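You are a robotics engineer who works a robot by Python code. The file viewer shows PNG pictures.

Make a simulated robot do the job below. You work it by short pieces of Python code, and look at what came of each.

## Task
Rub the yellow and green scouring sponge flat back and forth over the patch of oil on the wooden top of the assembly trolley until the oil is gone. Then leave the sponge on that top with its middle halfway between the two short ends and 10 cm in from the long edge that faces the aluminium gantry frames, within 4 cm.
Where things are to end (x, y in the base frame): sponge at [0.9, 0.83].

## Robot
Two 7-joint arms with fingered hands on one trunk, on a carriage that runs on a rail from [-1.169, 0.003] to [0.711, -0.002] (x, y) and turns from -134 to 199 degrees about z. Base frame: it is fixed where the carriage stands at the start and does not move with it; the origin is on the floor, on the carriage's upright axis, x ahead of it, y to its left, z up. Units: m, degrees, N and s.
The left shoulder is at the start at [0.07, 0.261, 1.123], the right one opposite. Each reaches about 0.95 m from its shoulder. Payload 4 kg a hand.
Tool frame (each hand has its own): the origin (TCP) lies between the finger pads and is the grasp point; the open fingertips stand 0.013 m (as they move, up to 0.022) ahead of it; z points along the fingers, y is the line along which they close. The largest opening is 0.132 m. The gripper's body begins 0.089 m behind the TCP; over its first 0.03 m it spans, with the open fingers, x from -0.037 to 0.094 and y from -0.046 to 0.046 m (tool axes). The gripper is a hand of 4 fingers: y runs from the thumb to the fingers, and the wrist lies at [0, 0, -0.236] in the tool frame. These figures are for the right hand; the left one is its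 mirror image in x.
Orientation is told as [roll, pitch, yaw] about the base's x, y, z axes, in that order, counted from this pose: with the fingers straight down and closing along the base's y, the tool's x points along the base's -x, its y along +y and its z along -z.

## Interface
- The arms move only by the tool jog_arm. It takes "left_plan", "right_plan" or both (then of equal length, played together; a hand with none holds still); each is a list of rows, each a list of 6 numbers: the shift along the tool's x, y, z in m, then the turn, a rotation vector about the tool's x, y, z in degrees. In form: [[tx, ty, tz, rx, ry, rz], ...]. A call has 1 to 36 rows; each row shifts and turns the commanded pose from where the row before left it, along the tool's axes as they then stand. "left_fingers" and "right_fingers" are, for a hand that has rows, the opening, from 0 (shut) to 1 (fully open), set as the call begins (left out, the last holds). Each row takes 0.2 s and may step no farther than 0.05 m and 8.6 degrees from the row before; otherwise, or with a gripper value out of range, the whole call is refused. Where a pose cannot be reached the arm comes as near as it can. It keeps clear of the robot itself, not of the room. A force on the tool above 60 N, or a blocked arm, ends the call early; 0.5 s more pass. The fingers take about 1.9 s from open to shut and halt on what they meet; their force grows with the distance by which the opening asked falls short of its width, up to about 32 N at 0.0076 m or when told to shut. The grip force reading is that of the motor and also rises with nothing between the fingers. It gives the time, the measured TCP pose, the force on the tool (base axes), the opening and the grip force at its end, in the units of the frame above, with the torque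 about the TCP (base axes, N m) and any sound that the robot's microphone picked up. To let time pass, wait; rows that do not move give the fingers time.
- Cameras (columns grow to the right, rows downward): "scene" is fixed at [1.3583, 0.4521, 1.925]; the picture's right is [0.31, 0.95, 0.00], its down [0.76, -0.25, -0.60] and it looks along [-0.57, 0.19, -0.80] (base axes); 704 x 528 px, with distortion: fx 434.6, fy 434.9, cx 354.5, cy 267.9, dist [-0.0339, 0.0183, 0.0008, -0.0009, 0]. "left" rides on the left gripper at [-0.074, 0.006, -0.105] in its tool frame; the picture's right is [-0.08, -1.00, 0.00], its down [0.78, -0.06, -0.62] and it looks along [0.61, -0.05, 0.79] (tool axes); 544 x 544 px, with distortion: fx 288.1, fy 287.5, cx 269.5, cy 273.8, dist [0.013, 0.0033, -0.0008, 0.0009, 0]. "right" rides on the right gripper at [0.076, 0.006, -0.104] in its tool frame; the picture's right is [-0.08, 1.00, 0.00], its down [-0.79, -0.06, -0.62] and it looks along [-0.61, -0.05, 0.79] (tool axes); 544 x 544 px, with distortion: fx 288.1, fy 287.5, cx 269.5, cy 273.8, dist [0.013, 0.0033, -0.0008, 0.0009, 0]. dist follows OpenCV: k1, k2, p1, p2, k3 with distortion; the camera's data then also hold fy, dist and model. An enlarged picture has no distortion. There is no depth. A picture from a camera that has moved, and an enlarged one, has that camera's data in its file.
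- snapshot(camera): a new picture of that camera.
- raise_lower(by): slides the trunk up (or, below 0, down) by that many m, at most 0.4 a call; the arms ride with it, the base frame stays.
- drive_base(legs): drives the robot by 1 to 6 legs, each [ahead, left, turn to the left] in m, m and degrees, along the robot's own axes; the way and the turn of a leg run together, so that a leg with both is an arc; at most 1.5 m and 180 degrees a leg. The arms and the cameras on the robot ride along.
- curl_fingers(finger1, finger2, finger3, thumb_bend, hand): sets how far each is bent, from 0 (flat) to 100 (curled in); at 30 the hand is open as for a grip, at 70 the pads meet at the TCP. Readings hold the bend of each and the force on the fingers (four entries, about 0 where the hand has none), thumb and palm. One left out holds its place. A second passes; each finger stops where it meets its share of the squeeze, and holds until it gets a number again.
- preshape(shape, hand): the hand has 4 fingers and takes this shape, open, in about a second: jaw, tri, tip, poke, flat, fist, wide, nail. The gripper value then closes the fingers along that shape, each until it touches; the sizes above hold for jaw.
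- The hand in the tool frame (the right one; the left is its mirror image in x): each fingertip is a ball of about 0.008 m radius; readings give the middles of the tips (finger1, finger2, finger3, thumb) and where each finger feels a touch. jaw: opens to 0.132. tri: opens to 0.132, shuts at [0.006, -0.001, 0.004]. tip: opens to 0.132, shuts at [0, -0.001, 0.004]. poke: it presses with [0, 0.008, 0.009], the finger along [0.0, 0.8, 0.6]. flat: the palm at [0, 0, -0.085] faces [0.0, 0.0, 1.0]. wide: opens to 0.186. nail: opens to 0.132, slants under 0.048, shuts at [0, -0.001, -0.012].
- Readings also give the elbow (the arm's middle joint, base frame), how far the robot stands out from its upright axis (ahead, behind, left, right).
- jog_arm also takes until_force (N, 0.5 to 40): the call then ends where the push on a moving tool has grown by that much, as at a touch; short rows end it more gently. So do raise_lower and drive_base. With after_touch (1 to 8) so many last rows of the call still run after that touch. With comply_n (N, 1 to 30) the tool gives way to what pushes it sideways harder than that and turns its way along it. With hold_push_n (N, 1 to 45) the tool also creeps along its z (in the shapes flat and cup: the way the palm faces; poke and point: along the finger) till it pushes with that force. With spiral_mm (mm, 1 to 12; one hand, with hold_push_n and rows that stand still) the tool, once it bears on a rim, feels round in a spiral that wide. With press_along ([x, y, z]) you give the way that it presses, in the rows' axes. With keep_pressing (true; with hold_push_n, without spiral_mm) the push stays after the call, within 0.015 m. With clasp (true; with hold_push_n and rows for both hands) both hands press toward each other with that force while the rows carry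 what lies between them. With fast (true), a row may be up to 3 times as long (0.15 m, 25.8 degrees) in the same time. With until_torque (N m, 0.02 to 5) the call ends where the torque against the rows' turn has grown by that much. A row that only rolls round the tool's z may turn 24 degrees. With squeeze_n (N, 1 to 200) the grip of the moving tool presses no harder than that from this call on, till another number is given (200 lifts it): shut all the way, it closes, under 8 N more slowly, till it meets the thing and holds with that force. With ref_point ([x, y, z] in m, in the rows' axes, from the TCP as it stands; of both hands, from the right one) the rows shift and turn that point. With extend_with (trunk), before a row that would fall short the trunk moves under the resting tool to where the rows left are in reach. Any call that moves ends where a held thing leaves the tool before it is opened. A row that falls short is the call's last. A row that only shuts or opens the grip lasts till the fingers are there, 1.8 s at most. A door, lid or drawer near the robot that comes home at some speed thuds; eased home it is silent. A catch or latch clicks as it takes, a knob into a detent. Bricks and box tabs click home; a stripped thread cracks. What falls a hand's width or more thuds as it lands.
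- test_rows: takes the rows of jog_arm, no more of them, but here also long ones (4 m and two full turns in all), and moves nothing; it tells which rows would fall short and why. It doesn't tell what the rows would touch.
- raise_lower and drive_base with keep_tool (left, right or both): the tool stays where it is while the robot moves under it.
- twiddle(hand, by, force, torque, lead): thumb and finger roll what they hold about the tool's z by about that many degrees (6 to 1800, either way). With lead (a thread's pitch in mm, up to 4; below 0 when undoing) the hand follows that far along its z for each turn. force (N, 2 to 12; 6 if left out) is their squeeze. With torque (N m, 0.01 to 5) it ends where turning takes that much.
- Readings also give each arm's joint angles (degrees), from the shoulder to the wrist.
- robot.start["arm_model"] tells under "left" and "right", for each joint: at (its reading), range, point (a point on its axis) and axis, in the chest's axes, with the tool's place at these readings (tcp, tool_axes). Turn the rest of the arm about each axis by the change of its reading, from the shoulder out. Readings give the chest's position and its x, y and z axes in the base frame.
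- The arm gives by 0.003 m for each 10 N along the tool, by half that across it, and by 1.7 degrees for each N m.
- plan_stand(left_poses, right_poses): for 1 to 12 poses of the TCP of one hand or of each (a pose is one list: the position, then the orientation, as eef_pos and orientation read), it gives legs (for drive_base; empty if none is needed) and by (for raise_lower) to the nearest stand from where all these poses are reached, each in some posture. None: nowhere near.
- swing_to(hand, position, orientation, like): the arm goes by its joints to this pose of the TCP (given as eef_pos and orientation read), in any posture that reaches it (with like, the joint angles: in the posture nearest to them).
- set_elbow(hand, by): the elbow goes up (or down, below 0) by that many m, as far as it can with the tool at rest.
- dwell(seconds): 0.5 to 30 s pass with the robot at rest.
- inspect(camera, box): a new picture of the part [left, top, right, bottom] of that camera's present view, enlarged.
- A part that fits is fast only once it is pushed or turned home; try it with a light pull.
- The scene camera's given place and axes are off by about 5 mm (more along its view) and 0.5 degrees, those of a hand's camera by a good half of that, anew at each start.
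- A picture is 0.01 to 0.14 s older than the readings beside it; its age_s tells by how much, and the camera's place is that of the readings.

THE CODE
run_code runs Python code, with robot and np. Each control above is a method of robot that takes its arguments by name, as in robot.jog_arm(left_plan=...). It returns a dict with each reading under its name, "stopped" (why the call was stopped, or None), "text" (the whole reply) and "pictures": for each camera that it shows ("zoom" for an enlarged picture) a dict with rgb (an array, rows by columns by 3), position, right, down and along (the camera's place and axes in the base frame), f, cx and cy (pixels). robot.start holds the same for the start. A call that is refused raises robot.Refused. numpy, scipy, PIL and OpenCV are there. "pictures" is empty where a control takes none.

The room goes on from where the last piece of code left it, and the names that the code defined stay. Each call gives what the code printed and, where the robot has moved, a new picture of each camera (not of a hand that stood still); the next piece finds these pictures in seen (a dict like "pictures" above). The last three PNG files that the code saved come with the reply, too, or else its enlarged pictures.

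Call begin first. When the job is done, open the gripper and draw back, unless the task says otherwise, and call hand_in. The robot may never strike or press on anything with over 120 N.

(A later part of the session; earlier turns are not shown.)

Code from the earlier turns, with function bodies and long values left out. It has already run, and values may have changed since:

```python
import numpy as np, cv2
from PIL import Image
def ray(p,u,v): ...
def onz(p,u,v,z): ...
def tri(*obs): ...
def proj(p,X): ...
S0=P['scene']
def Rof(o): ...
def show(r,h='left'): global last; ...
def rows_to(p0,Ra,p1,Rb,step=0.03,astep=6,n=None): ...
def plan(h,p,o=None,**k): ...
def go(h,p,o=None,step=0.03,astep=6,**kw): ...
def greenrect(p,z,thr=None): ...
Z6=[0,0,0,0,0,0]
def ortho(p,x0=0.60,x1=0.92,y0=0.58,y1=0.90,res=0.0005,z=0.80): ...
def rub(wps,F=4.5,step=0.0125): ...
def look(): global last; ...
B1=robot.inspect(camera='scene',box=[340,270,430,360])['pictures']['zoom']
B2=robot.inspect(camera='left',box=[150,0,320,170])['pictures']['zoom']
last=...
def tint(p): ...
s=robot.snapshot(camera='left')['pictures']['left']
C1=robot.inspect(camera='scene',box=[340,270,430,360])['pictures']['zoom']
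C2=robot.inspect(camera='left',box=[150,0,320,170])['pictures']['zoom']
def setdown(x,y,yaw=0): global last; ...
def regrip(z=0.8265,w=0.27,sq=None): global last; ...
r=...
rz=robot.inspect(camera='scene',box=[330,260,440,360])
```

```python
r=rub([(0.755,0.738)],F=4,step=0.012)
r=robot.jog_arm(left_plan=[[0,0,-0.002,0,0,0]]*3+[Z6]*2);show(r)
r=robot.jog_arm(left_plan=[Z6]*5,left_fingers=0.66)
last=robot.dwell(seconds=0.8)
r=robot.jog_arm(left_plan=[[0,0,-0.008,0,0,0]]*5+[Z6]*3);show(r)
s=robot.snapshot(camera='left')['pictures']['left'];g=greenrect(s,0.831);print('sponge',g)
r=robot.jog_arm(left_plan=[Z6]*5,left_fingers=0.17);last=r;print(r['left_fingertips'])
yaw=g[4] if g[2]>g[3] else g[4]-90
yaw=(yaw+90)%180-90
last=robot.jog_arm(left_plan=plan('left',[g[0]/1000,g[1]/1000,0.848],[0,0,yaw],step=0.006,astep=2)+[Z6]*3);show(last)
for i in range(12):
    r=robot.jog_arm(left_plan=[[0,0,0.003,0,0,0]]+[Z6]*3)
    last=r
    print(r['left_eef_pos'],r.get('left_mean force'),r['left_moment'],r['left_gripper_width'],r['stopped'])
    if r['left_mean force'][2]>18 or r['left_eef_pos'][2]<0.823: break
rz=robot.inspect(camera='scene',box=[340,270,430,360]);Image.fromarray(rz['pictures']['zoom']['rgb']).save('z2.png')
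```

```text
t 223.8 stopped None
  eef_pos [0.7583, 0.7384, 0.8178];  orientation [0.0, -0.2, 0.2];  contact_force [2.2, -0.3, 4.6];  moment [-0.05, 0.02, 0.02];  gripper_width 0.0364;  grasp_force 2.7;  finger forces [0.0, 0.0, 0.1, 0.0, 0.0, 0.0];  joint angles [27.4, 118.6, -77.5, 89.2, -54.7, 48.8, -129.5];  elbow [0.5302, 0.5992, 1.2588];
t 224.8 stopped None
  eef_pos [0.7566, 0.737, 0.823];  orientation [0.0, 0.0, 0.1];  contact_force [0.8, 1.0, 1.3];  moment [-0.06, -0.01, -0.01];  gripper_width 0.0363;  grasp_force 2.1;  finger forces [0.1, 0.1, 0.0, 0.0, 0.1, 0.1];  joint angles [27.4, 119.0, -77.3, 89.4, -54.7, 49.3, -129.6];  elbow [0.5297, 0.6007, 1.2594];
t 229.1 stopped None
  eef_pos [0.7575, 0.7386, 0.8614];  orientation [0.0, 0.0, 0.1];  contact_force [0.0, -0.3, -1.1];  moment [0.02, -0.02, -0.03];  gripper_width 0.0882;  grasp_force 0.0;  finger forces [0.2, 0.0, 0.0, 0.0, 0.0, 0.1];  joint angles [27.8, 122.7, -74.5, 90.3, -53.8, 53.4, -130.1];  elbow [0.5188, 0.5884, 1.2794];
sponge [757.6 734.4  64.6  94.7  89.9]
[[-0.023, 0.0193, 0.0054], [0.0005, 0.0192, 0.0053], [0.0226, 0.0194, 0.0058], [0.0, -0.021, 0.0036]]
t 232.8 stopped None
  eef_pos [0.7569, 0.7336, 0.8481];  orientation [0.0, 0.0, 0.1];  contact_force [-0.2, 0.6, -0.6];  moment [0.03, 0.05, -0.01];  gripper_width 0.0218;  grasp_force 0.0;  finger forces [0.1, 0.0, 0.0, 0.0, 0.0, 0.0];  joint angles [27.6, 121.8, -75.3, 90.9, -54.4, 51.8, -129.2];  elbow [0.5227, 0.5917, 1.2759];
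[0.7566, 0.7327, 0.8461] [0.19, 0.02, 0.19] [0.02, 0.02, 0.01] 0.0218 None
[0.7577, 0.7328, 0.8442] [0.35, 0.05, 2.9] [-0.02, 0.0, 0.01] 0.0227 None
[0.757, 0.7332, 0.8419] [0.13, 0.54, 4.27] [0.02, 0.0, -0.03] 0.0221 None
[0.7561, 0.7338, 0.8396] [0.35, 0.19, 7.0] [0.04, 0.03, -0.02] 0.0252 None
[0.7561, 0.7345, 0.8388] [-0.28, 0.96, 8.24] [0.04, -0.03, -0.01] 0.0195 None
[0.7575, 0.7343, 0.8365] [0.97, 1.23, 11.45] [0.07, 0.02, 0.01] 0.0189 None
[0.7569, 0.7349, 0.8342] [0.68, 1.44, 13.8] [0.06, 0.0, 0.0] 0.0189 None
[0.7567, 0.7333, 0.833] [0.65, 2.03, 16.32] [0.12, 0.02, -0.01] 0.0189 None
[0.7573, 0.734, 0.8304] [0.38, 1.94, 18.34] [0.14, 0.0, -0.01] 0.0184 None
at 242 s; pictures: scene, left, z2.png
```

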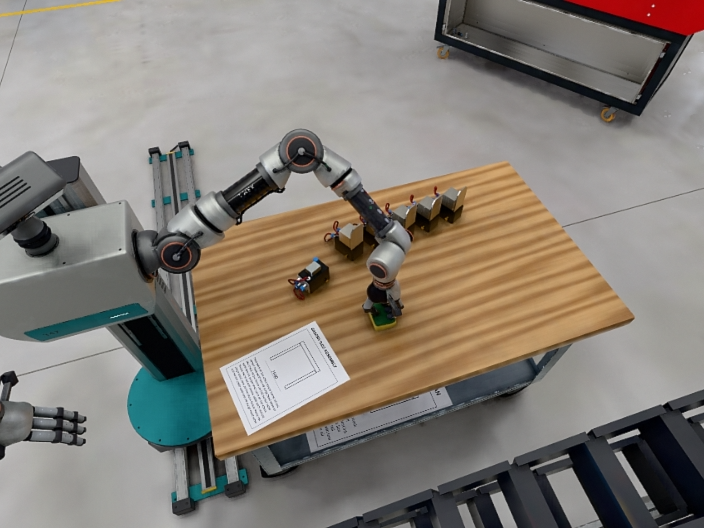

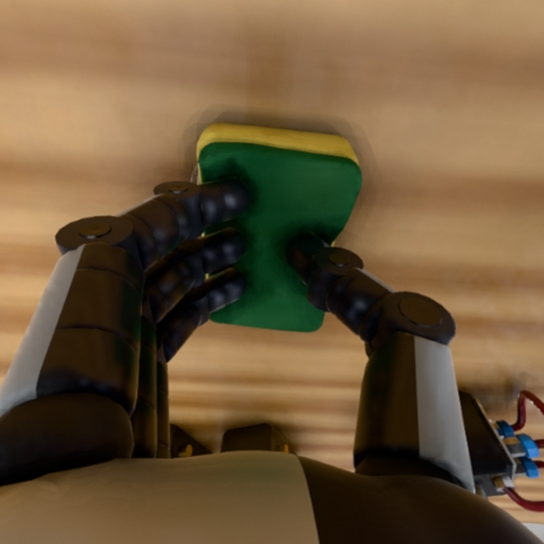

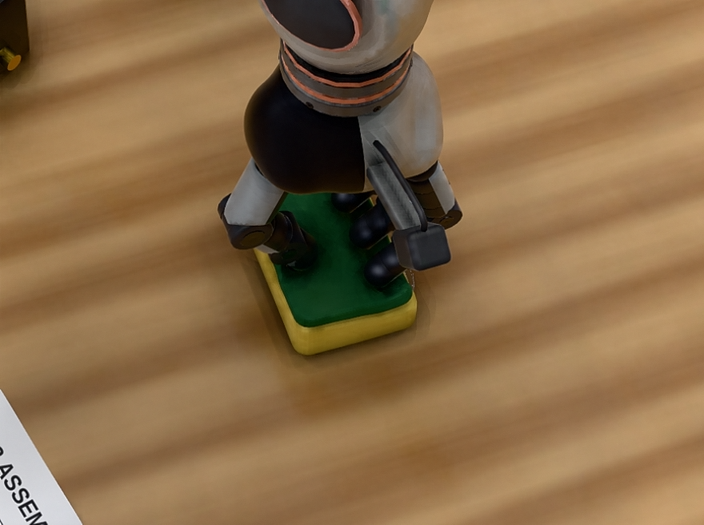

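```python
r=rub([(0.80,0.738),(0.71,0.738),(0.80,0.738),(0.71,0.738),(0.80,0.738)],F=18,step=0.013)
s=robot.snapshot(camera='left')['pictures']['left'];print(greenrect(s,0.829))
if not r['stopped'] and r['left_eef_pos'][2]>0.82:
    r=rub([(0.71,0.738),(0.80,0.738),(0.71,0.738),(0.85,0.738)],F=18,step=0.013)
rz=robot.inspect(camera='scene',box=[330,260,440,360]);Image.fromarray(rz['pictures']['zoom']['rgb']).save('z2.png')
```

```text
t 248.7 stopped None
  eef_pos [0.7954, 0.7368, 0.8303];  orientation [0.4, 0.4, 0.0];  contact_force [-7.3, -0.5, 18.0];  moment [0.01, 0.18, 0.02];  gripper_width 0.0185;  grasp_force 0.6;  finger forces [0.0, 0.0, 0.0, 0.1, 0.0, 0.0];  joint angles [24.0, 115.4, -68.6, 85.6, -57.7, 54.1, -125.0];  elbow [0.5489, 0.6069, 1.246];
[785.  734.  108.9  62.6   1.3]
t 255.7 stopped None
  eef_pos [0.85, 0.7381, 0.8314];  orientation [0.3, 0.3, 0.2];  contact_force [-8.6, 0.6, 18.2];  moment [0.02, 0.21, 0.01];  gripper_width 0.0185;  grasp_force 0.9;  finger forces [0.1, 0.1, 0.1, 0.0, 0.1, 0.1];  joint angles [19.3, 108.5, -55.8, 78.8, -63.1, 61.1, -120.2];  elbow [0.5762, 0.6187, 1.2141];
at 256 s; pictures: scene, left, z2.png
```

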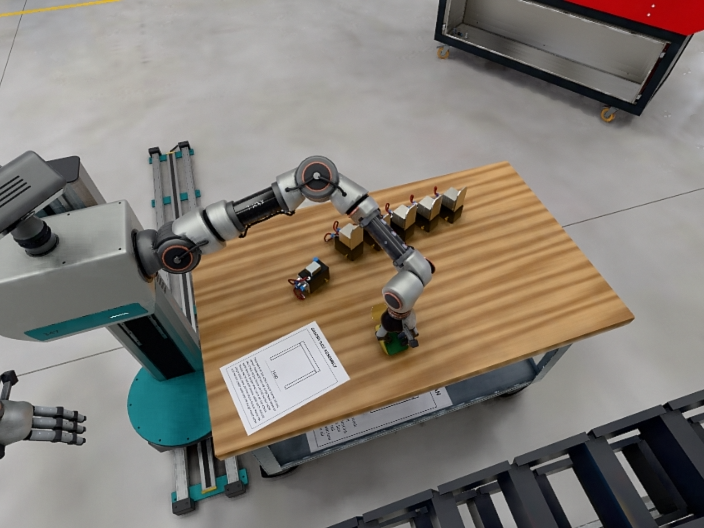

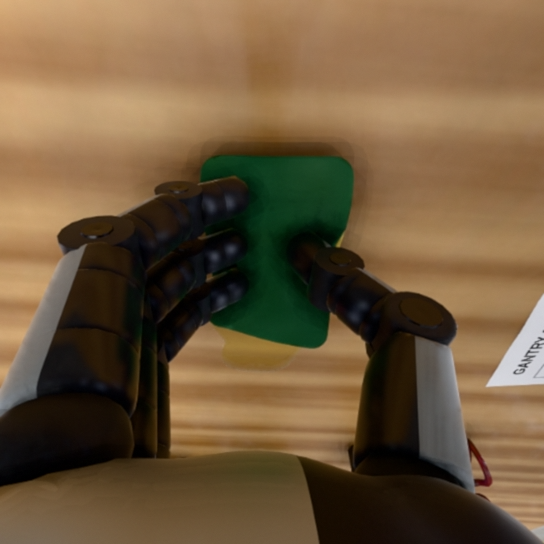

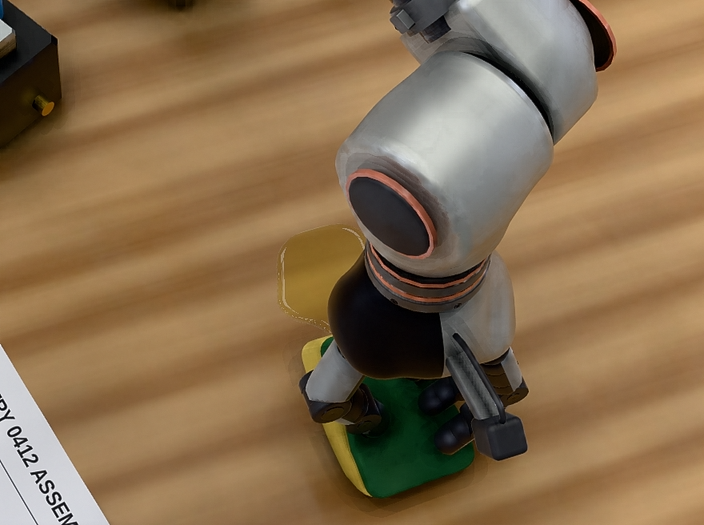

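```python
r=rub([(0.71,0.738),(0.80,0.738),(0.71,0.738)],F=27,step=0.013)
if not r['stopped'] and r['left_eef_pos'][2]>0.817:
    r=rub([(0.80,0.738),(0.71,0.738),(0.86,0.738)],F=27,step=0.013)
r=robot.jog_arm(left_plan=[[0,0,-0.004,0,0,0]]*8+[[0,0,-0.01,0,0,0]]*3+[Z6]*2);show(r)
s=robot.snapshot(camera='left')['pictures']['left'];g=greenrect(s,0.831);print(g)
rz=robot.inspect(camera='scene',box=[330,260,440,360]);Image.fromarray(rz['pictures']['zoom']['rgb']).save('z2.png')
```

```text
t 261.1 stopped None
  eef_pos [0.7195, 0.7394, 0.8279];  orientation [0.5, -1.1, 0.2];  contact_force [11.3, 0.0, 28.0];  moment [0.04, -0.24, 0.01];  gripper_width 0.019;  grasp_force 0.6;  finger forces [0.0, 0.0, 0.0, 0.1, 0.1, 0.0];  joint angles [32.2, 122.9, -84.8, 92.1, -53.1, 46.4, -134.3];  elbow [0.503, 0.588, 1.2732];
t 267.1 stopped stopped in row 26 (left hand): the held thing left the tool; the commanded pose is now the measured one
  eef_pos [0.8509, 0.7366, 0.8169];  orientation [0.0, 0.8, -0.1];  contact_force [-0.4, 0.3, -0.5];  moment [0.0, 0.01, -0.01];  gripper_width 0.0229;  grasp_force 0.0;  finger forces [0.0, 0.1, 0.0, 0.1, 0.1, 0.0];  joint angles [19.2, 107.5, -56.3, 78.8, -63.8, 60.6, -119.8];  elbow [0.5793, 0.6209, 1.2069];
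t 270.3 stopped None
  eef_pos [0.8518, 0.7371, 0.8804];  orientation [0.0, 0.6, -0.1];  contact_force [0.2, -0.4, 0.4];  moment [0.0, 0.0, -0.02];  gripper_width 0.0233;  grasp_force 0.0;  finger forces [0.0, 0.0, 0.1, 0.0, 0.0, 0.0];  joint angles [20.3, 112.3, -52.5, 79.9, -62.1, 66.6, -120.2];  elbow [0.5726, 0.6129, 1.2376];
[797.6 734.1  77.2  32.5   4.5]
at 270 s; pictures: scene, left, z2.png
```

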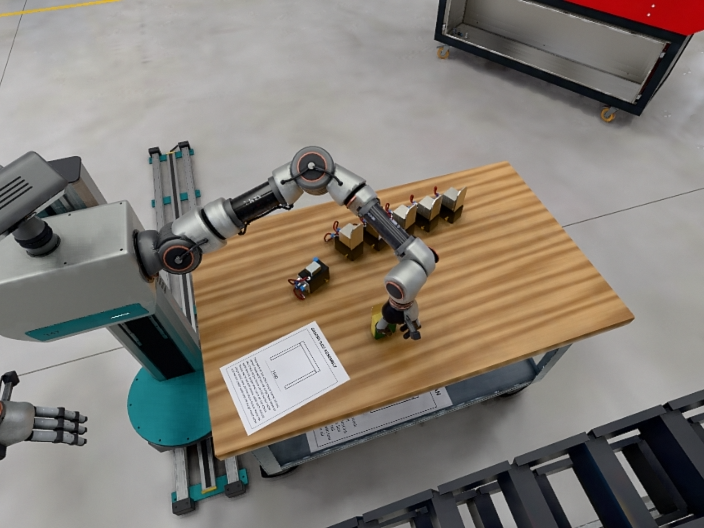

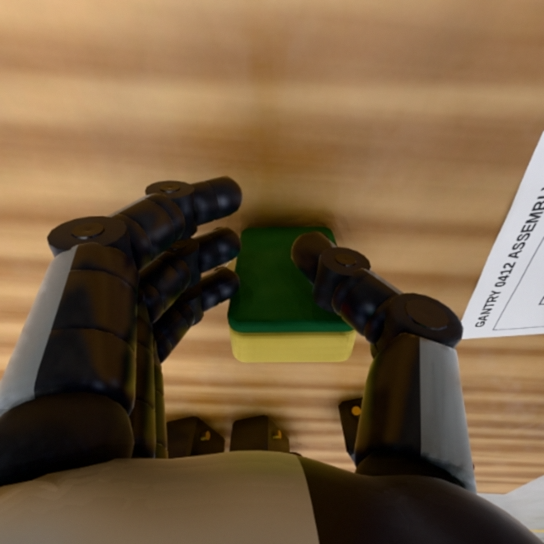

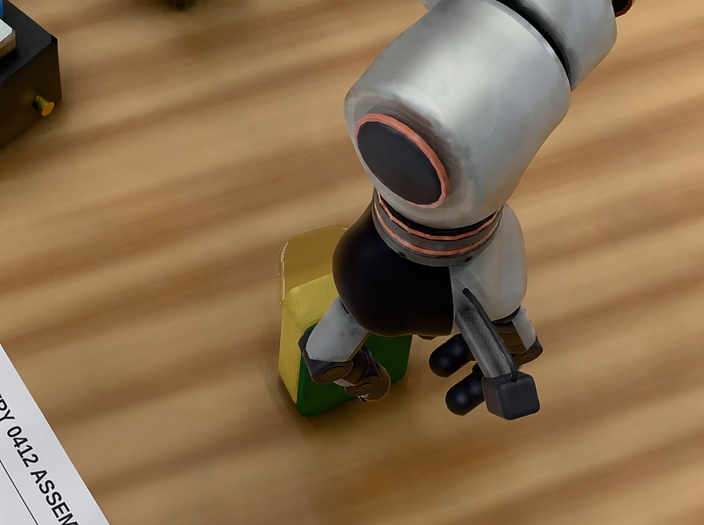

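```python
r=go('left',[0.88,0.737,0.90],[0,0,0],step=0.008)
r=go('left',[0.90,0.737,0.98],[0,0,0],step=0.02,left_fingers=0.8)
last=robot.dwell(seconds=1.0)
A1=robot.snapshot(camera='left')['pictures']['left']
AZ=robot.inspect(camera='left',box=[190,160,390,360])['pictures']['zoom'];Image.fromarray(AZ['rgb']).save('z1.png')
r=go('left',[0.86,0.87,1.0],[0,0,0],step=0.02)
last=robot.dwell(seconds=0.5)
AS=robot.inspect(camera='scene',box=[340,270,430,360])['pictures']['zoom'];Image.fromarray(AS['rgb']).save('z2.png')
```

```text
t 271.6 stopped None
  eef_pos [0.8806, 0.7383, 0.899];  orientation [-0.1, 0.3, -0.1];  contact_force [0.0, 0.2, 0.8];  moment [0.01, 0.02, 0.01];  gripper_width 0.0233;  grasp_force 0.1;  finger forces [0.1, 0.0, 0.0, 0.0, 0.1, 0.0];  joint angles [16.6, 109.9, -43.5, 76.1, -63.9, 71.5, -118.9];  elbow [0.5885, 0.6176, 1.2276];
t 273.1 stopped None
  eef_pos [0.9013, 0.7357, 0.9799];  orientation [0.3, 0.1, -0.2];  contact_force [-0.1, 0.1, 0.5];  moment [0.02, 0.02, -0.03];  gripper_width 0.1051;  grasp_force 0.1;  finger forces [0.1, 0.0, 0.1, 0.0, 0.0, 0.0];  joint angles [11.5, 112.8, -30.3, 72.1, -63.3, 81.2, -118.6];  elbow [0.5942, 0.6091, 1.2526];
t 276.0 stopped None
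  eef_pos [0.8581, 0.8704, 0.9965];  orientation [-0.2, -0.3, 0.2];  contact_force [-0.9, 0.4, 0.0];  moment [-0.01, -0.03, 0.01];  gripper_width 0.1053;  grasp_force 0.1;  finger forces [0.0, 0.1, 0.0, 0.1, 0.0, 0.1];  joint angles [-9.3, 107.6, -16.6, 35.4, -58.4, 89.8, -145.7];  elbow [0.6402, 0.6191, 1.2194];
at 277 s; pictures: scene, left, z1.png, z2.png
```

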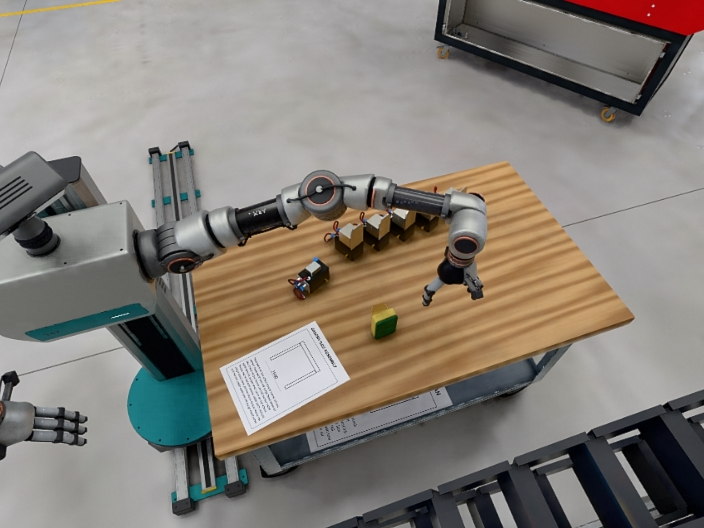

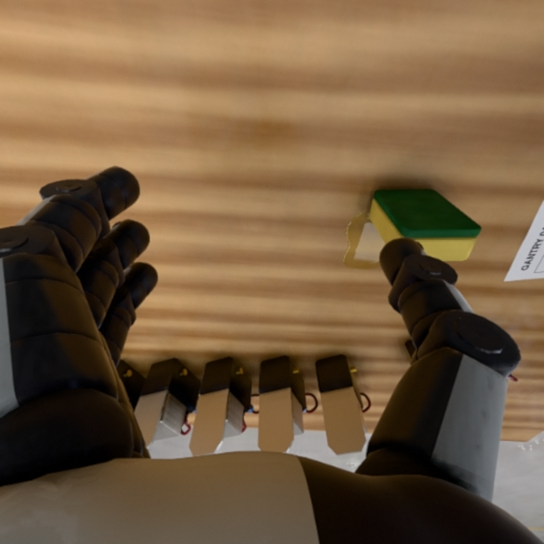

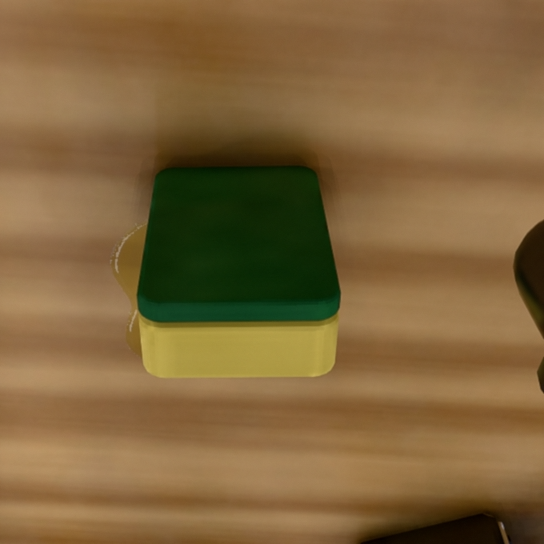

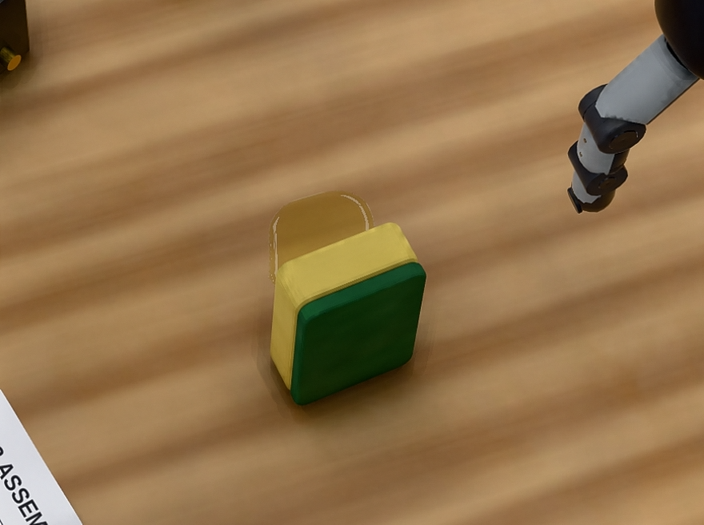

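```python
print('bottom -y',tri((AZ,319,166),(AS,295,409)),'bottom +y',tri((AZ,155,167),(AS,415,362)))
print('top green -y',tri((AZ,342,303),(AS,301,311)),'top green +y',tri((AZ,136,306),(AS,428,265)))
print('top yellow -y',tri((AZ,336,378),(AS,276,264)),'top yellow +y',tri((AZ,143,380),(AS,398,219)))
print('valve top',onz(S0,362,222,0.92),tri((S0,362,223),(seen['left'],363,450)))
rows=plan('left',[0.74,0.727,0.97],[0,-50,0],step=0.02,astep=4)
print(len(rows),robot.test_rows(left_plan=rows)['text'])
```

```text
bottom -y (array([0.8243, 0.6909, 0.7999]), [0.004, 0.004]) bottom +y (array([0.8147, 0.7582, 0.7926]), [0.004, 0.004])
top green -y (array([0.8171, 0.6916, 0.8826]), [0.0049, 0.0049]) top green +y (array([0.8042, 0.7606, 0.8715]), [0.0034, 0.0034])
top yellow -y (array([0.789 , 0.6888, 0.8857]), [0.0031, 0.0031]) top yellow +y (array([0.7771, 0.7559, 0.8775]), [0.0014, 0.0014])
valve top [0.4749 0.7663 0.92  ] (array([0.5346, 0.7369, 0.9627]), [0.018, 0.018])
13 every row is in reach
left fingertips at the last pose, as now bent (base frame): [[0.76, 0.786, 0.986], [0.745, 0.786, 0.968], [0.73, 0.786, 0.951], [0.744, 0.663, 0.97]]
at 277 s; pictures: scene
```

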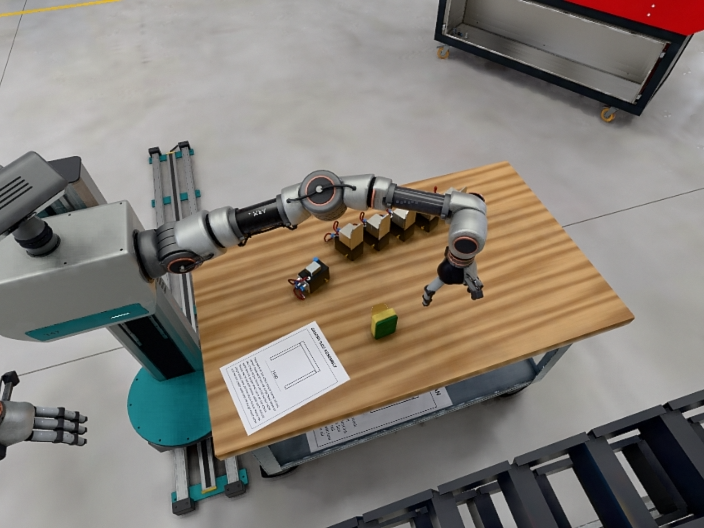

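```python
b=[onz(AZ,319,166,0.802),onz(AZ,155,167,0.802)];print(b)
for z in (0.89,0.895):
    tp=[onz(AZ,u,v,z) for u,v in [(342,303),(136,306),(143,380),(338,378)]];print(z,tp,np.mean(tp,0))
rows=plan('left',[0.80,0.728,1.0],[0,-40,4],step=0.015,astep=3)
t=robot.test_rows(left_plan=rows)['text'];print(t)
if 'every row' in t:
    r=robot.jog_arm(left_plan=rows+[Z6]*3);show(r)
```

```text
[array([0.8298, 0.6912, 0.802 ]), array([0.8242, 0.7568, 0.802 ])]
0.89 [array([0.8283, 0.6923, 0.89  ]), array([0.822 , 0.7567, 0.89  ]), array([0.7902, 0.754 , 0.89  ]), array([0.7965, 0.6881, 0.89  ])] [0.8092 0.7228 0.89  ]
0.895 [array([0.8321, 0.6936, 0.895 ]), array([0.8259, 0.7564, 0.895 ]), array([0.7949, 0.7537, 0.895 ]), array([0.801 , 0.6895, 0.895 ])] [0.8135 0.7233 0.895 ]
every row is in reach
left fingertips at the last pose, as now bent (base frame): [[0.818, 0.788, 1.012], [0.8, 0.787, 0.998], [0.782, 0.786, 0.983], [0.808, 0.664, 1.0]]
t 280.0 stopped None
  eef_pos [0.8, 0.7257, 1.0018];  orientation [0.0, -40.0, 4.4];  contact_force [0.2, -0.4, 0.8];  moment [0.01, 0.0, 0.02];  gripper_width 0.1053;  grasp_force 0.0;  finger forces [0.1, 0.1, 0.0, 0.0, 0.1, 0.1];  joint angles [73.4, 135.3, -83.9, 99.7, -53.2, 50.0, -132.6];  elbow [0.3627, 0.5464, 1.1921];
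at 280 s; pictures: scene, left
```

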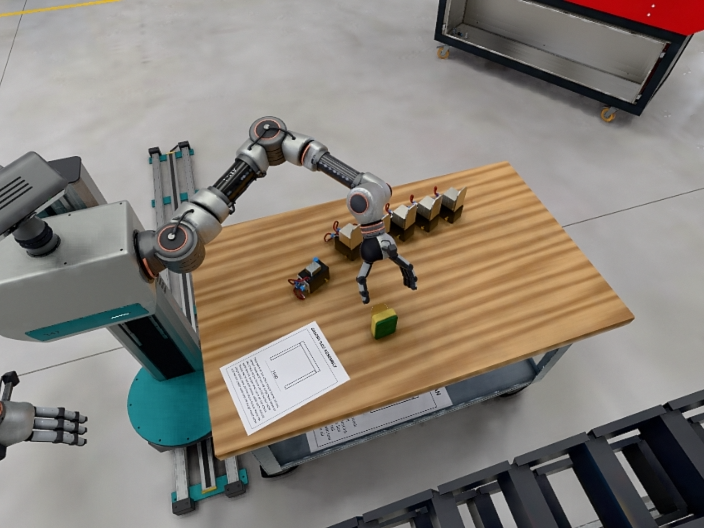

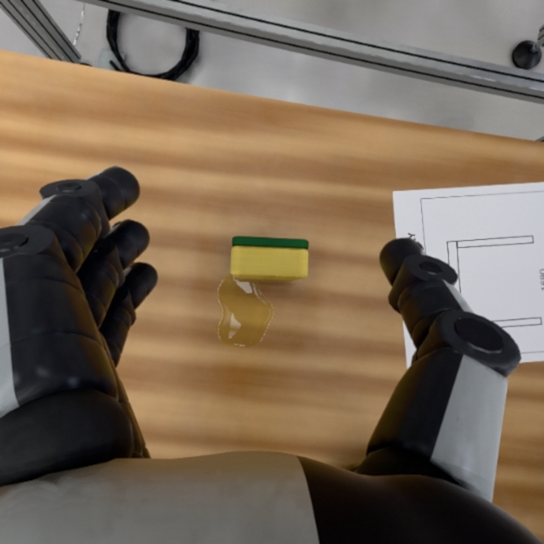

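```python
L=seen['left']
tp=[onz(L,u,v,0.895) for u,v in [(232,236),(309,240),(308,278),(230,274)]];c=np.mean(tp,0);print(tp,c)
Rg=Rof([0,-40,5]);tcp=np.array([0.5*(c[0]+0.8135),0.5*(c[1]+0.7233),0.866])-Rg@np.array([0,-0.001,0.005]);print(tcp)
r=go('left',[tcp[0],tcp[1],0.93],[0,-40,5],step=0.012)
last=robot.dwell(seconds=0.6);show(last)
r=robot.jog_arm(left_plan=plan('left',tcp,[0,-40,5],step=0.005)+[Z6]*2,until_force=4);show(r)
rz=robot.inspect(camera='scene',box=[270,150,450,350]);Image.fromarray(rz['pictures']['zoom']['rgb']).save('z2.png')
```

```text
[array([0.8246, 0.7554, 0.895 ]), array([0.8303, 0.692 , 0.895 ]), array([0.7989, 0.6887, 0.895 ]), array([0.7934, 0.7527, 0.895 ])] [0.8118 0.7222 0.895 ]
[0.8094 0.7235 0.8698]
t 281.9 stopped None
  eef_pos [0.8105, 0.7247, 0.9309];  orientation [-0.2, -40.0, 4.9];  contact_force [0.9, 0.1, -0.4];  moment [-0.01, -0.02, 0.02];  gripper_width 0.1053;  grasp_force 0.1;  finger forces [0.0, 0.1, 0.0, 0.0, 0.0, 0.0];  joint angles [77.4, 132.5, -95.0, 100.6, -56.2, 41.5, -134.1];  elbow [0.3712, 0.5549, 1.1657];
t 282.5 stopped None
  eef_pos [0.8103, 0.7246, 0.9311];  orientation [-0.1, -40.0, 4.8];  contact_force [0.7, 0.9, 0.2];  moment [-0.02, -0.02, -0.02];  gripper_width 0.1053;  grasp_force 0.0;  finger forces [0.0, 0.1, 0.0, 0.1, 0.0, 0.0];  joint angles [77.3, 132.5, -94.9, 100.6, -56.3, 41.5, -134.1];  elbow [0.3712, 0.5549, 1.1657];
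t 285.6 stopped None
  eef_pos [0.8074, 0.7236, 0.8684];  orientation [-0.2, -40.0, 5.3];  contact_force [0.5, 0.3, 0.3];  moment [-0.03, -0.02, 0.0];  gripper_width 0.1053;  grasp_force 0.1;  finger forces [0.0, 0.1, 0.0, 0.1, 0.0, 0.0];  joint angles [81.9, 130.9, -105.5, 99.9, -57.5, 35.1, -137.3];  elbow [0.3724, 0.5618, 1.1437];
at 286 s; pictures: scene, left, z2.png
```

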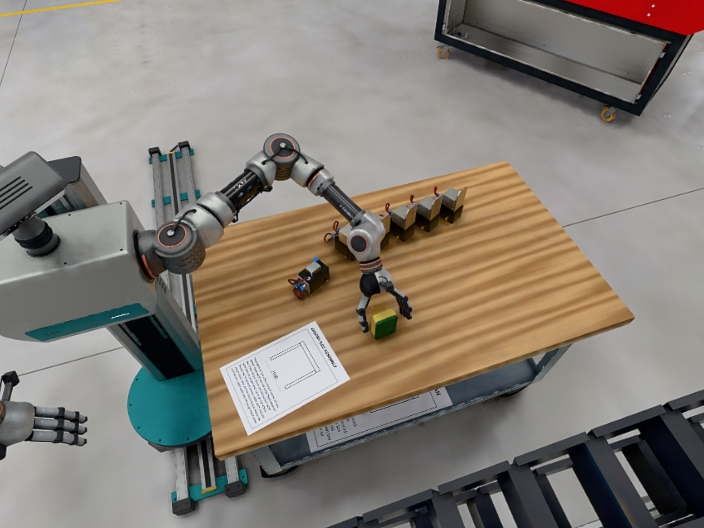

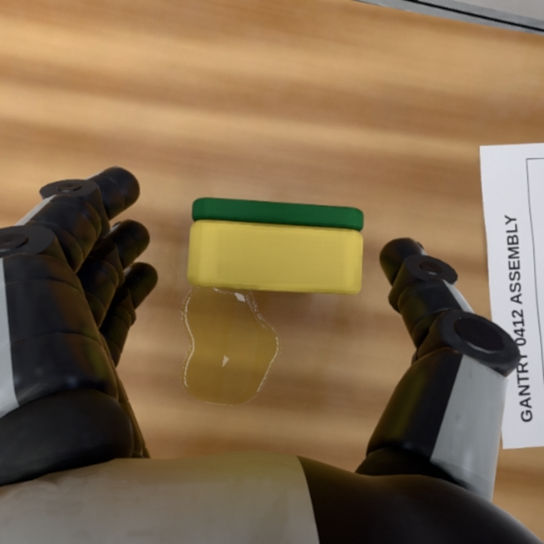

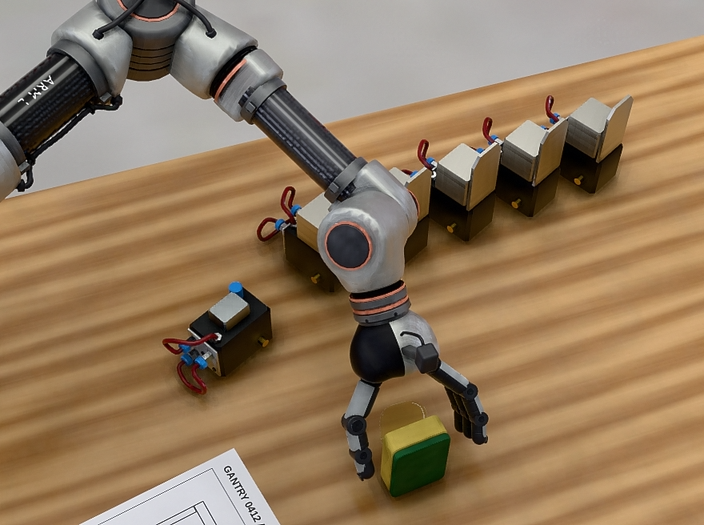

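```python
L=seen['left']
tp=[onz(L,u,v,0.895) for u,v in [(192,199),(364,208),(362,294),(187,286)]];c=np.mean(tp,0);print(c)
r=robot.jog_arm(left_plan=plan('left',[last['left_eef_pos'][0]+0.001,last['left_eef_pos'][1]-0.001,0.8684],None,n=1)+[Z6]*3,left_fingers=0.55);show(r)
r=robot.jog_arm(left_plan=[Z6]*4,left_fingers=0.36)
r=robot.dwell(seconds=1.2);show(r);print(r['left_fingertips'])
p=np.array(r['left_eef_pos'])
r=go('left',p+[0,0,0.03],None,step=0.005)
rz=robot.inspect(camera='scene',box=[335,250,435,350]);Image.fromarray(rz['pictures']['zoom']['rgb']).save('z2.png')
```

```text
[0.8113 0.7222 0.895 ]
t 286.9 stopped None
  eef_pos [0.8098, 0.7228, 0.8694];  orientation [-0.1, -40.0, 5.3];  contact_force [0.2, -0.4, 1.1];  moment [0.02, -0.01, -0.01];  gripper_width 0.0763;  grasp_force 3.6;  finger forces [0.1, 0.0, 0.0, 0.0, 0.0, 0.0];  joint angles [81.7, 130.8, -105.2, 100.0, -57.6, 35.0, -137.0];  elbow [0.3737, 0.5584, 1.1445];
t 289.8 stopped None
  eef_pos [0.8097, 0.7228, 0.8694];  orientation [-0.1, -40.0, 5.3];  contact_force [0.0, 0.1, 0.5];  moment [0.0, 0.0, -0.04];  gripper_width 0.042;  grasp_force 1.0;  finger forces [0.0, 0.1, 0.0, 0.0, 0.0, 0.0];  joint angles [81.7, 130.8, -105.2, 100.0, -57.6, 35.0, -137.0];  elbow [0.3737, 0.5584, 1.1445];
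[[-0.023, 0.0259, 0.0042], [0.0004, 0.0293, 0.0066], [0.0238, 0.0291, 0.0057], [0.0001, -0.0332, 0.0044]]
t 291.5 stopped None
  eef_pos [0.8109, 0.7216, 0.8991];  orientation [-0.1, -40.0, 5.3];  contact_force [1.4, -0.3, -0.6];  moment [0.01, -0.01, 0.0];  gripper_width 0.042;  grasp_force 0.6;  finger forces [0.0, 0.0, 0.0, 0.0, 0.0, 0.0];  joint angles [79.0, 131.7, -100.1, 100.8, -57.1, 37.6, -135.0];  elbow [0.3732, 0.5569, 1.1584];
at 292 s; pictures: scene, left, z2.png
```

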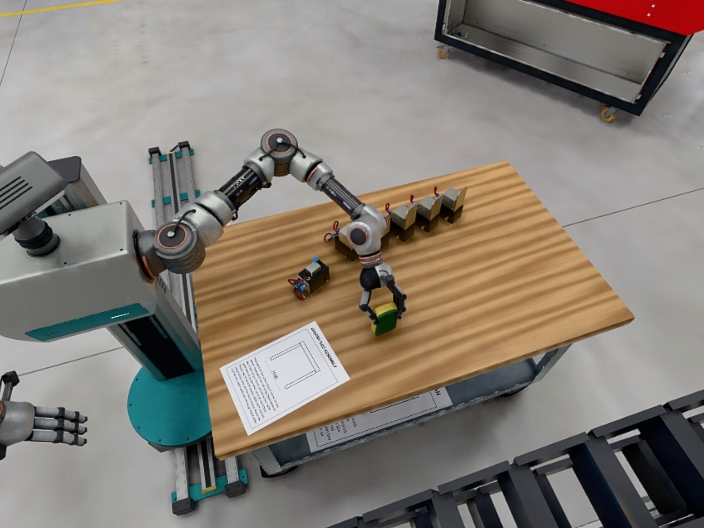

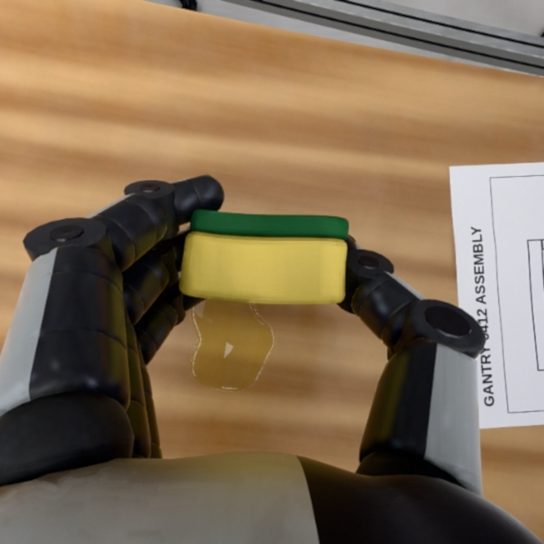

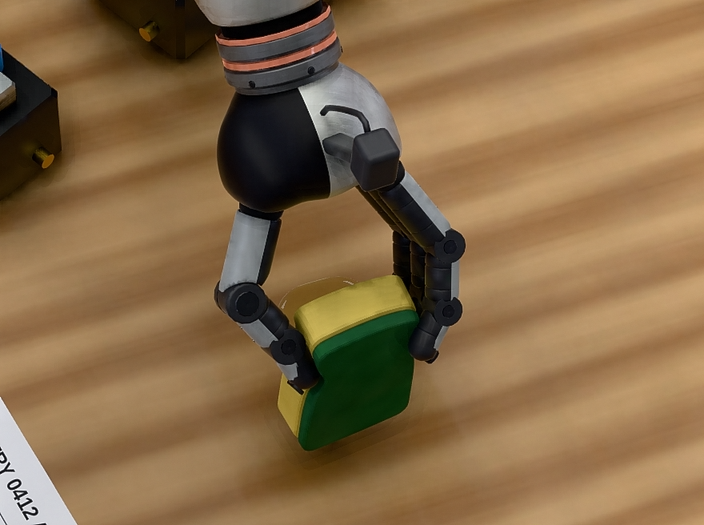

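```python
Zs=rz['pictures']['zoom'];L=seen['left']
def ony(p,u,v,y):
    o,d=ray(p,u,v);return o+d*(y-o[1])/d[1]
print('green top -y',tri((Zs,316,345),(L,349,218)),'green top +y',tri((Zs,420,310),(L,191,211)))
print('yellow top -y',tri((Zs,294,306),(L,345,304)))
print('bottom -y',ony(Zs,305,453,0.693),'top',ony(Zs,316,345,0.693))
print('before',ony(AS,297,407,0.691),ony(AS,301,311,0.691))
r=go('left',[0.80,0.72,0.93],None,step=0.008)
rows=plan('left',[0.77,0.735,0.92],[0,38,0],step=0.01,astep=3);print(len(rows))
t=robot.test_rows(left_plan=rows)['text'];print(t)
if 'every row' in t:
    r=robot.jog_arm(left_plan=rows+[Z6]*3);show(r)
rz=robot.inspect(camera='scene',box=[325,240,465,380]);Image.fromarray(rz['pictures']['zoom']['rgb']).save('z2.png')
```

```text
green top -y (array([0.8226, 0.6977, 0.9358]), [0.0044, 0.0044]) green top +y (array([0.8184, 0.7508, 0.9383]), [0.0002, 0.0002])
yellow top -y (array([0.7948, 0.6947, 0.9306]), [0.0033, 0.0033])
bottom -y [0.8202 0.693  0.8228] top [0.8226 0.693  0.9405]
before [0.8233 0.691  0.8088] [0.8188 0.691  0.8956]
t 293.0 stopped None
  eef_pos [0.8014, 0.7195, 0.9309];  orientation [-0.1, -40.0, 5.2];  contact_force [-0.1, -0.6, 0.1];  moment [-0.03, 0.0, 0.0];  gripper_width 0.042;  grasp_force 1.0;  finger forces [0.0, 0.0, 0.1, 0.0, 0.1, 0.1];  joint angles [77.2, 134.3, -95.3, 102.1, -56.2, 41.1, -134.2];  elbow [0.3628, 0.549, 1.1692];
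27
every row is in reach
left fingertips at the last pose, as now bent (base frame): [[0.783, 0.762, 0.901], [0.764, 0.766, 0.914], [0.746, 0.765, 0.929], [0.766, 0.703, 0.916]]
t 299.0 stopped None
  eef_pos [0.7673, 0.737, 0.9197];  orientation [0.2, 38.1, 0.4];  contact_force [-0.3, 0.2, -0.5];  moment [0.04, 0.02, -0.02];  gripper_width 0.042;  grasp_force 0.8;  finger forces [0.0, 0.0, 0.0, 0.0, 0.0, 0.1];  joint angles [0.4, 106.7, -27.2, 70.6, -81.6, 105.8, -117.2];  elbow [0.6203, 0.6227, 1.2156];
at 299 s; pictures: scene, left, z2.png
```

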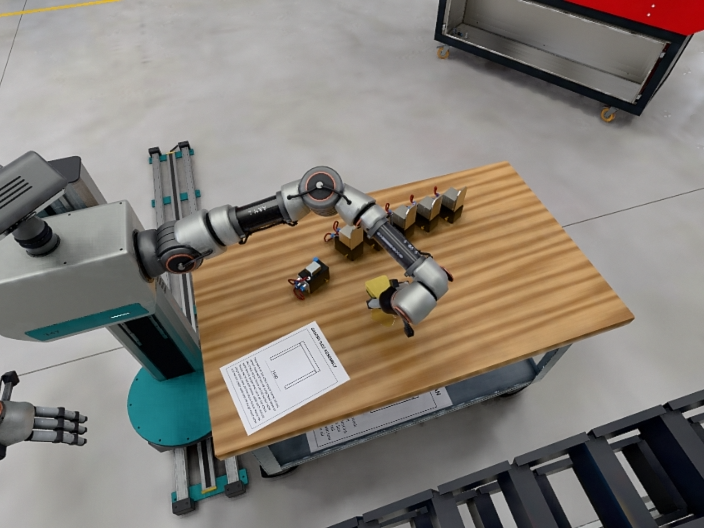

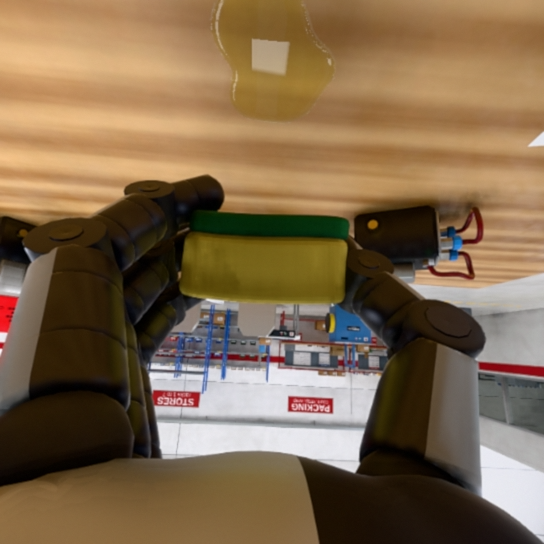

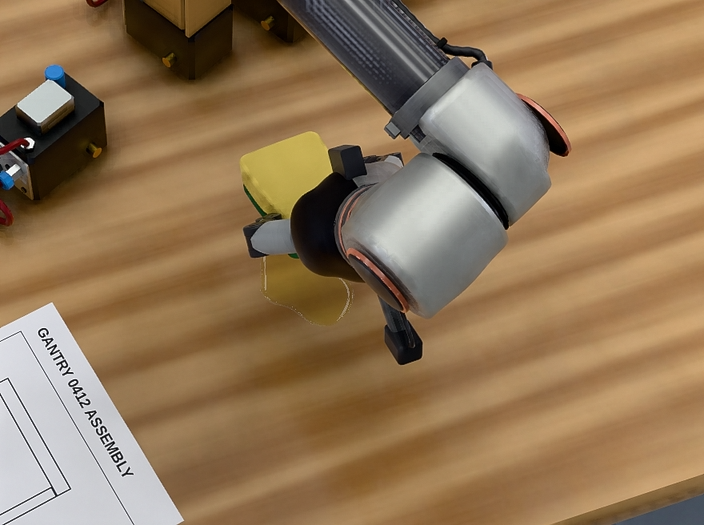

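```python
r=go('left',[0.775,0.737,0.855],[0,38,0],step=0.008)
last=robot.dwell(seconds=0.6);show(last)
r=robot.jog_arm(left_plan=plan('left',[0.775,0.737,0.830],None,step=0.002),until_force=2.0);show(r)
r=robot.jog_arm(left_plan=[Z6]*5,left_fingers=0.72);show(r)
last=robot.dwell(seconds=0.8)
r=go('left',[0.785,0.737,0.90],None,step=0.008)
r=go('left',[0.75,0.737,0.93],[0,0,0],step=0.01,astep=4)
last=robot.dwell(seconds=0.5)
```

```text
t 301.2 stopped None
  eef_pos [0.7762, 0.7363, 0.8546];  orientation [0.0, 38.2, -0.3];  contact_force [-0.8, 0.3, -0.1];  moment [-0.03, -0.02, -0.01];  gripper_width 0.042;  grasp_force 0.4;  finger forces [0.0, 0.0, 0.1, 0.0, 0.0, 0.1];  joint angles [-17.2, 104.2, -17.9, 68.2, -79.2, 98.0, -116.1];  elbow [0.6471, 0.6241, 1.1892];
t 301.8 stopped None
  eef_pos [0.7761, 0.7363, 0.8547];  orientation [0.1, 38.1, -0.2];  contact_force [-0.2, 0.2, 0.0];  moment [0.0, 0.01, 0.02];  gripper_width 0.042;  grasp_force 1.1;  finger forces [0.0, 0.0, 0.0, 0.0, 0.0, 0.1];  joint angles [-17.1, 104.3, -18.1, 68.3, -79.2, 98.0, -116.1];  elbow [0.6471, 0.6241, 1.1892];
t 304.8 stopped None
  eef_pos [0.7764, 0.7373, 0.8307];  orientation [0.1, 38.2, -0.3];  contact_force [0.0, 0.5, 0.3];  moment [0.0, -0.01, 0.02];  gripper_width 0.042;  grasp_force 0.5;  finger forces [0.0, 0.0, 0.0, 0.1, 0.0, 0.0];  joint angles [-23.5, 102.1, -12.4, 66.8, -80.5, 96.7, -115.8];  elbow [0.6519, 0.6274, 1.1738];
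t 306.8 stopped None
  eef_pos [0.7765, 0.7373, 0.831];  orientation [0.1, 38.1, -0.2];  contact_force [-0.7, 0.5, 0.1];  moment [-0.02, 0.03, -0.01];  gripper_width 0.0942;  grasp_force 0.0;  finger forces [0.1, 0.1, 0.1, 0.0, 0.1, 0.0];  joint angles [-23.5, 102.1, -12.5, 66.8, -80.5, 96.7, -115.8];  elbow [0.6519, 0.6274, 1.1738];
t 309.8 stopped None
  eef_pos [0.7829, 0.7383, 0.8992];  orientation [0.2, 38.1, -0.2];  contact_force [-0.3, 0.6, 0.3];  moment [0.04, -0.01, -0.03];  gripper_width 0.0942;  grasp_force 0.2;  finger forces [0.1, 0.1, 0.0, 0.0, 0.0, 0.0];  joint angles [-13.3, 107.8, -19.6, 67.9, -77.5, 101.5, -117.9];  elbow [0.6448, 0.6171, 1.2137];
t 312.3 stopped None
  eef_pos [0.7503, 0.7373, 0.9292];  orientation [-0.4, -0.2, 0.1];  contact_force [0.0, 0.5, -0.4];  moment [0.01, 0.0, -0.02];  gripper_width 0.0942;  grasp_force 0.1;  finger forces [0.1, 0.0, 0.1, 0.0, 0.1, 0.0];  joint angles [39.3, 125.9, -70.8, 89.5, -60.0, 67.9, -127.6];  elbow [0.4804, 0.5765, 1.2803];
at 313 s; pictures: scene, left
```

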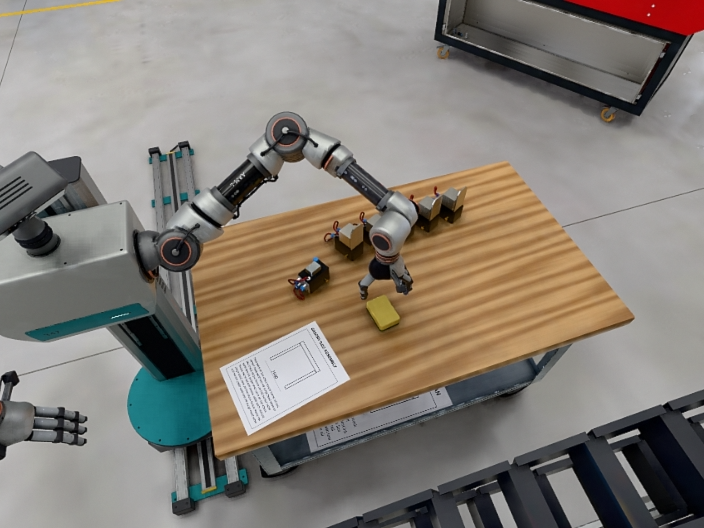

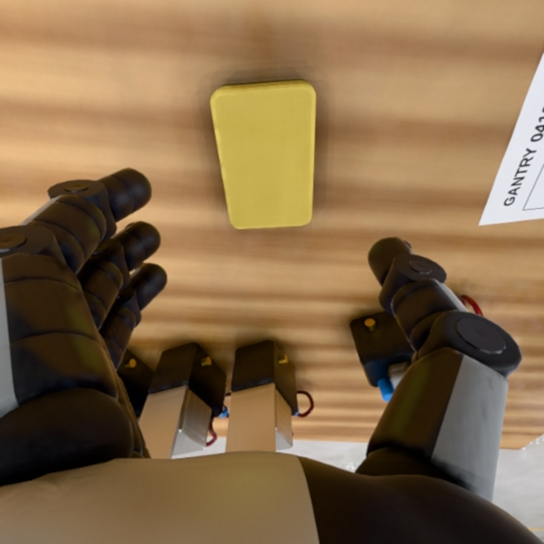

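```python
def yellowrect(p,z):
    im=p['rgb'];hsv=cv2.cvtColor(im,cv2.COLOR_RGB2HSV)
    m=((hsv[...,0]>21)&(hsv[...,0]<35)&(hsv[...,1]>120)&(hsv[...,2]>90)).astype(np.uint8)
    m=cv2.morphologyEx(m,cv2.MORPH_OPEN,np.ones((5,5),np.uint8))
    cs,_=cv2.findContours(m,cv2.RETR_EXTERNAL,cv2.CHAIN_APPROX_NONE)
    c=max(cs,key=cv2.contourArea)[:,0]
    pts=np.array([onz(p,u,v,z)[:2] for u,v in c],np.float32)
    (cx,cy),(w,h),a=cv2.minAreaRect(pts*1000)
    return np.round([cx,cy,w,h,a],1)
def yawof(g):
    yaw=g[4] if g[2]>g[3] else g[4]-90
    return (yaw+90)%180-90
g=yellowrect(seen['left'],0.83);print(g,yawof(g))
assert 88<max(g[2:4])<104 and 58<min(g[2:4])<72
r=go('left',[g[0]/1000-0.001,g[1]/1000,0.86],[0,0,yawof(g)],step=0.01)
last=robot.dwell(seconds=0.6)
r=robot.jog_arm(left_plan=plan('left',[g[0]/1000-0.001,g[1]/1000,0.826],[0,0,yawof(g)],step=0.004)+[Z6]*3);show(r)
r=robot.jog_arm(left_plan=[Z6]*5,left_fingers=0.28)
r=robot.dwell(seconds=2.0);show(r);print(r['left_fingertips'])
r=robot.jog_arm(left_plan=[Z6]*8,hold_push_n=6.5);show(r)
r=rub([(0.755,0.79),(0.755,0.69),(0.755,0.79),(0.755,0.69),(0.755,0.79),(0.755,0.68)],F=6.5,step=0.018)
rz=robot.inspect(camera='scene',box=[340,270,430,360]);Image.fromarray(rz['pictures']['zoom']['rgb']).save('z2.png');print(tint(rz['pictures']['zoom']))
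```

```text
[760.6 738.6  96.1  65.    8. ] 8.0
t 314.5 stopped None
  eef_pos [0.7597, 0.737, 0.8609];  orientation [-0.1, 0.0, 7.8];  contact_force [0.6, 0.7, 0.6];  moment [-0.01, 0.0, 0.0];  gripper_width 0.0942;  grasp_force 0.0;  finger forces [0.1, 0.1, 0.0, 0.0, 0.0, 0.0];  joint angles [37.8, 120.2, -76.0, 88.9, -61.6, 59.6, -118.3];  elbow [0.4992, 0.5976, 1.2525];
t 317.6 stopped None
  eef_pos [0.7601, 0.7393, 0.8262];  orientation [-0.1, 0.0, 7.7];  contact_force [0.1, 0.0, 0.3];  moment [0.03, -0.01, -0.03];  gripper_width 0.0942;  grasp_force 0.1;  finger forces [0.1, 0.0, 0.1, 0.0, 0.0, 0.1];  joint angles [37.9, 117.4, -79.6, 87.9, -62.1, 55.7, -118.5];  elbow [0.5151, 0.6051, 1.2372];
t 321.7 stopped None
  eef_pos [0.7601, 0.7393, 0.8266];  orientation [-0.1, 0.0, 7.7];  contact_force [-0.2, 0.4, 2.1];  moment [-0.04, -0.01, -0.02];  gripper_width 0.0373;  grasp_force 1.5;  finger forces [0.0, 0.0, 0.0, 0.1, 0.1, 0.0];  joint angles [37.9, 117.4, -79.5, 87.9, -62.1, 55.7, -118.5];  elbow [0.5151, 0.6051, 1.2372];
[[-0.0228, 0.0217, 0.0057], [-0.0003, 0.0216, 0.0062], [0.0231, 0.021, 0.0058], [-0.0005, -0.0345, 0.004]]
t 323.8 stopped None
  eef_pos [0.7591, 0.7391, 0.8219];  orientation [-0.1, -0.1, 7.8];  contact_force [-0.5, 0.5, 4.2];  moment [-0.02, -0.03, 0.03];  gripper_width 0.0357;  grasp_force 2.2;  finger forces [0.1, 0.0, 0.0, 0.0, 0.0, 0.0];  joint angles [37.9, 117.0, -80.0, 87.7, -62.1, 55.2, -118.5];  elbow [0.5147, 0.6082, 1.2366];
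t 330.9 stopped None
  eef_pos [0.7537, 0.6832, 0.8176];  orientation [0.4, -0.2, 7.8];  contact_force [-1.0, 3.7, 6.2];  moment [0.0, -0.01, -0.02];  gripper_width 0.0367;  grasp_force 1.4;  finger forces [0.1, 0.1, 0.0, 0.1, 0.0, 0.0];  joint angles [33.5, 120.9, -78.2, 100.2, -65.7, 48.9, -109.0];  elbow [0.5052, 0.5947, 1.2612];
[array([0.805, 0.779, 0.438]), array([0.777, 0.753, 0.43 ])]
at 331 s; pictures: scene, left, z2.png
```

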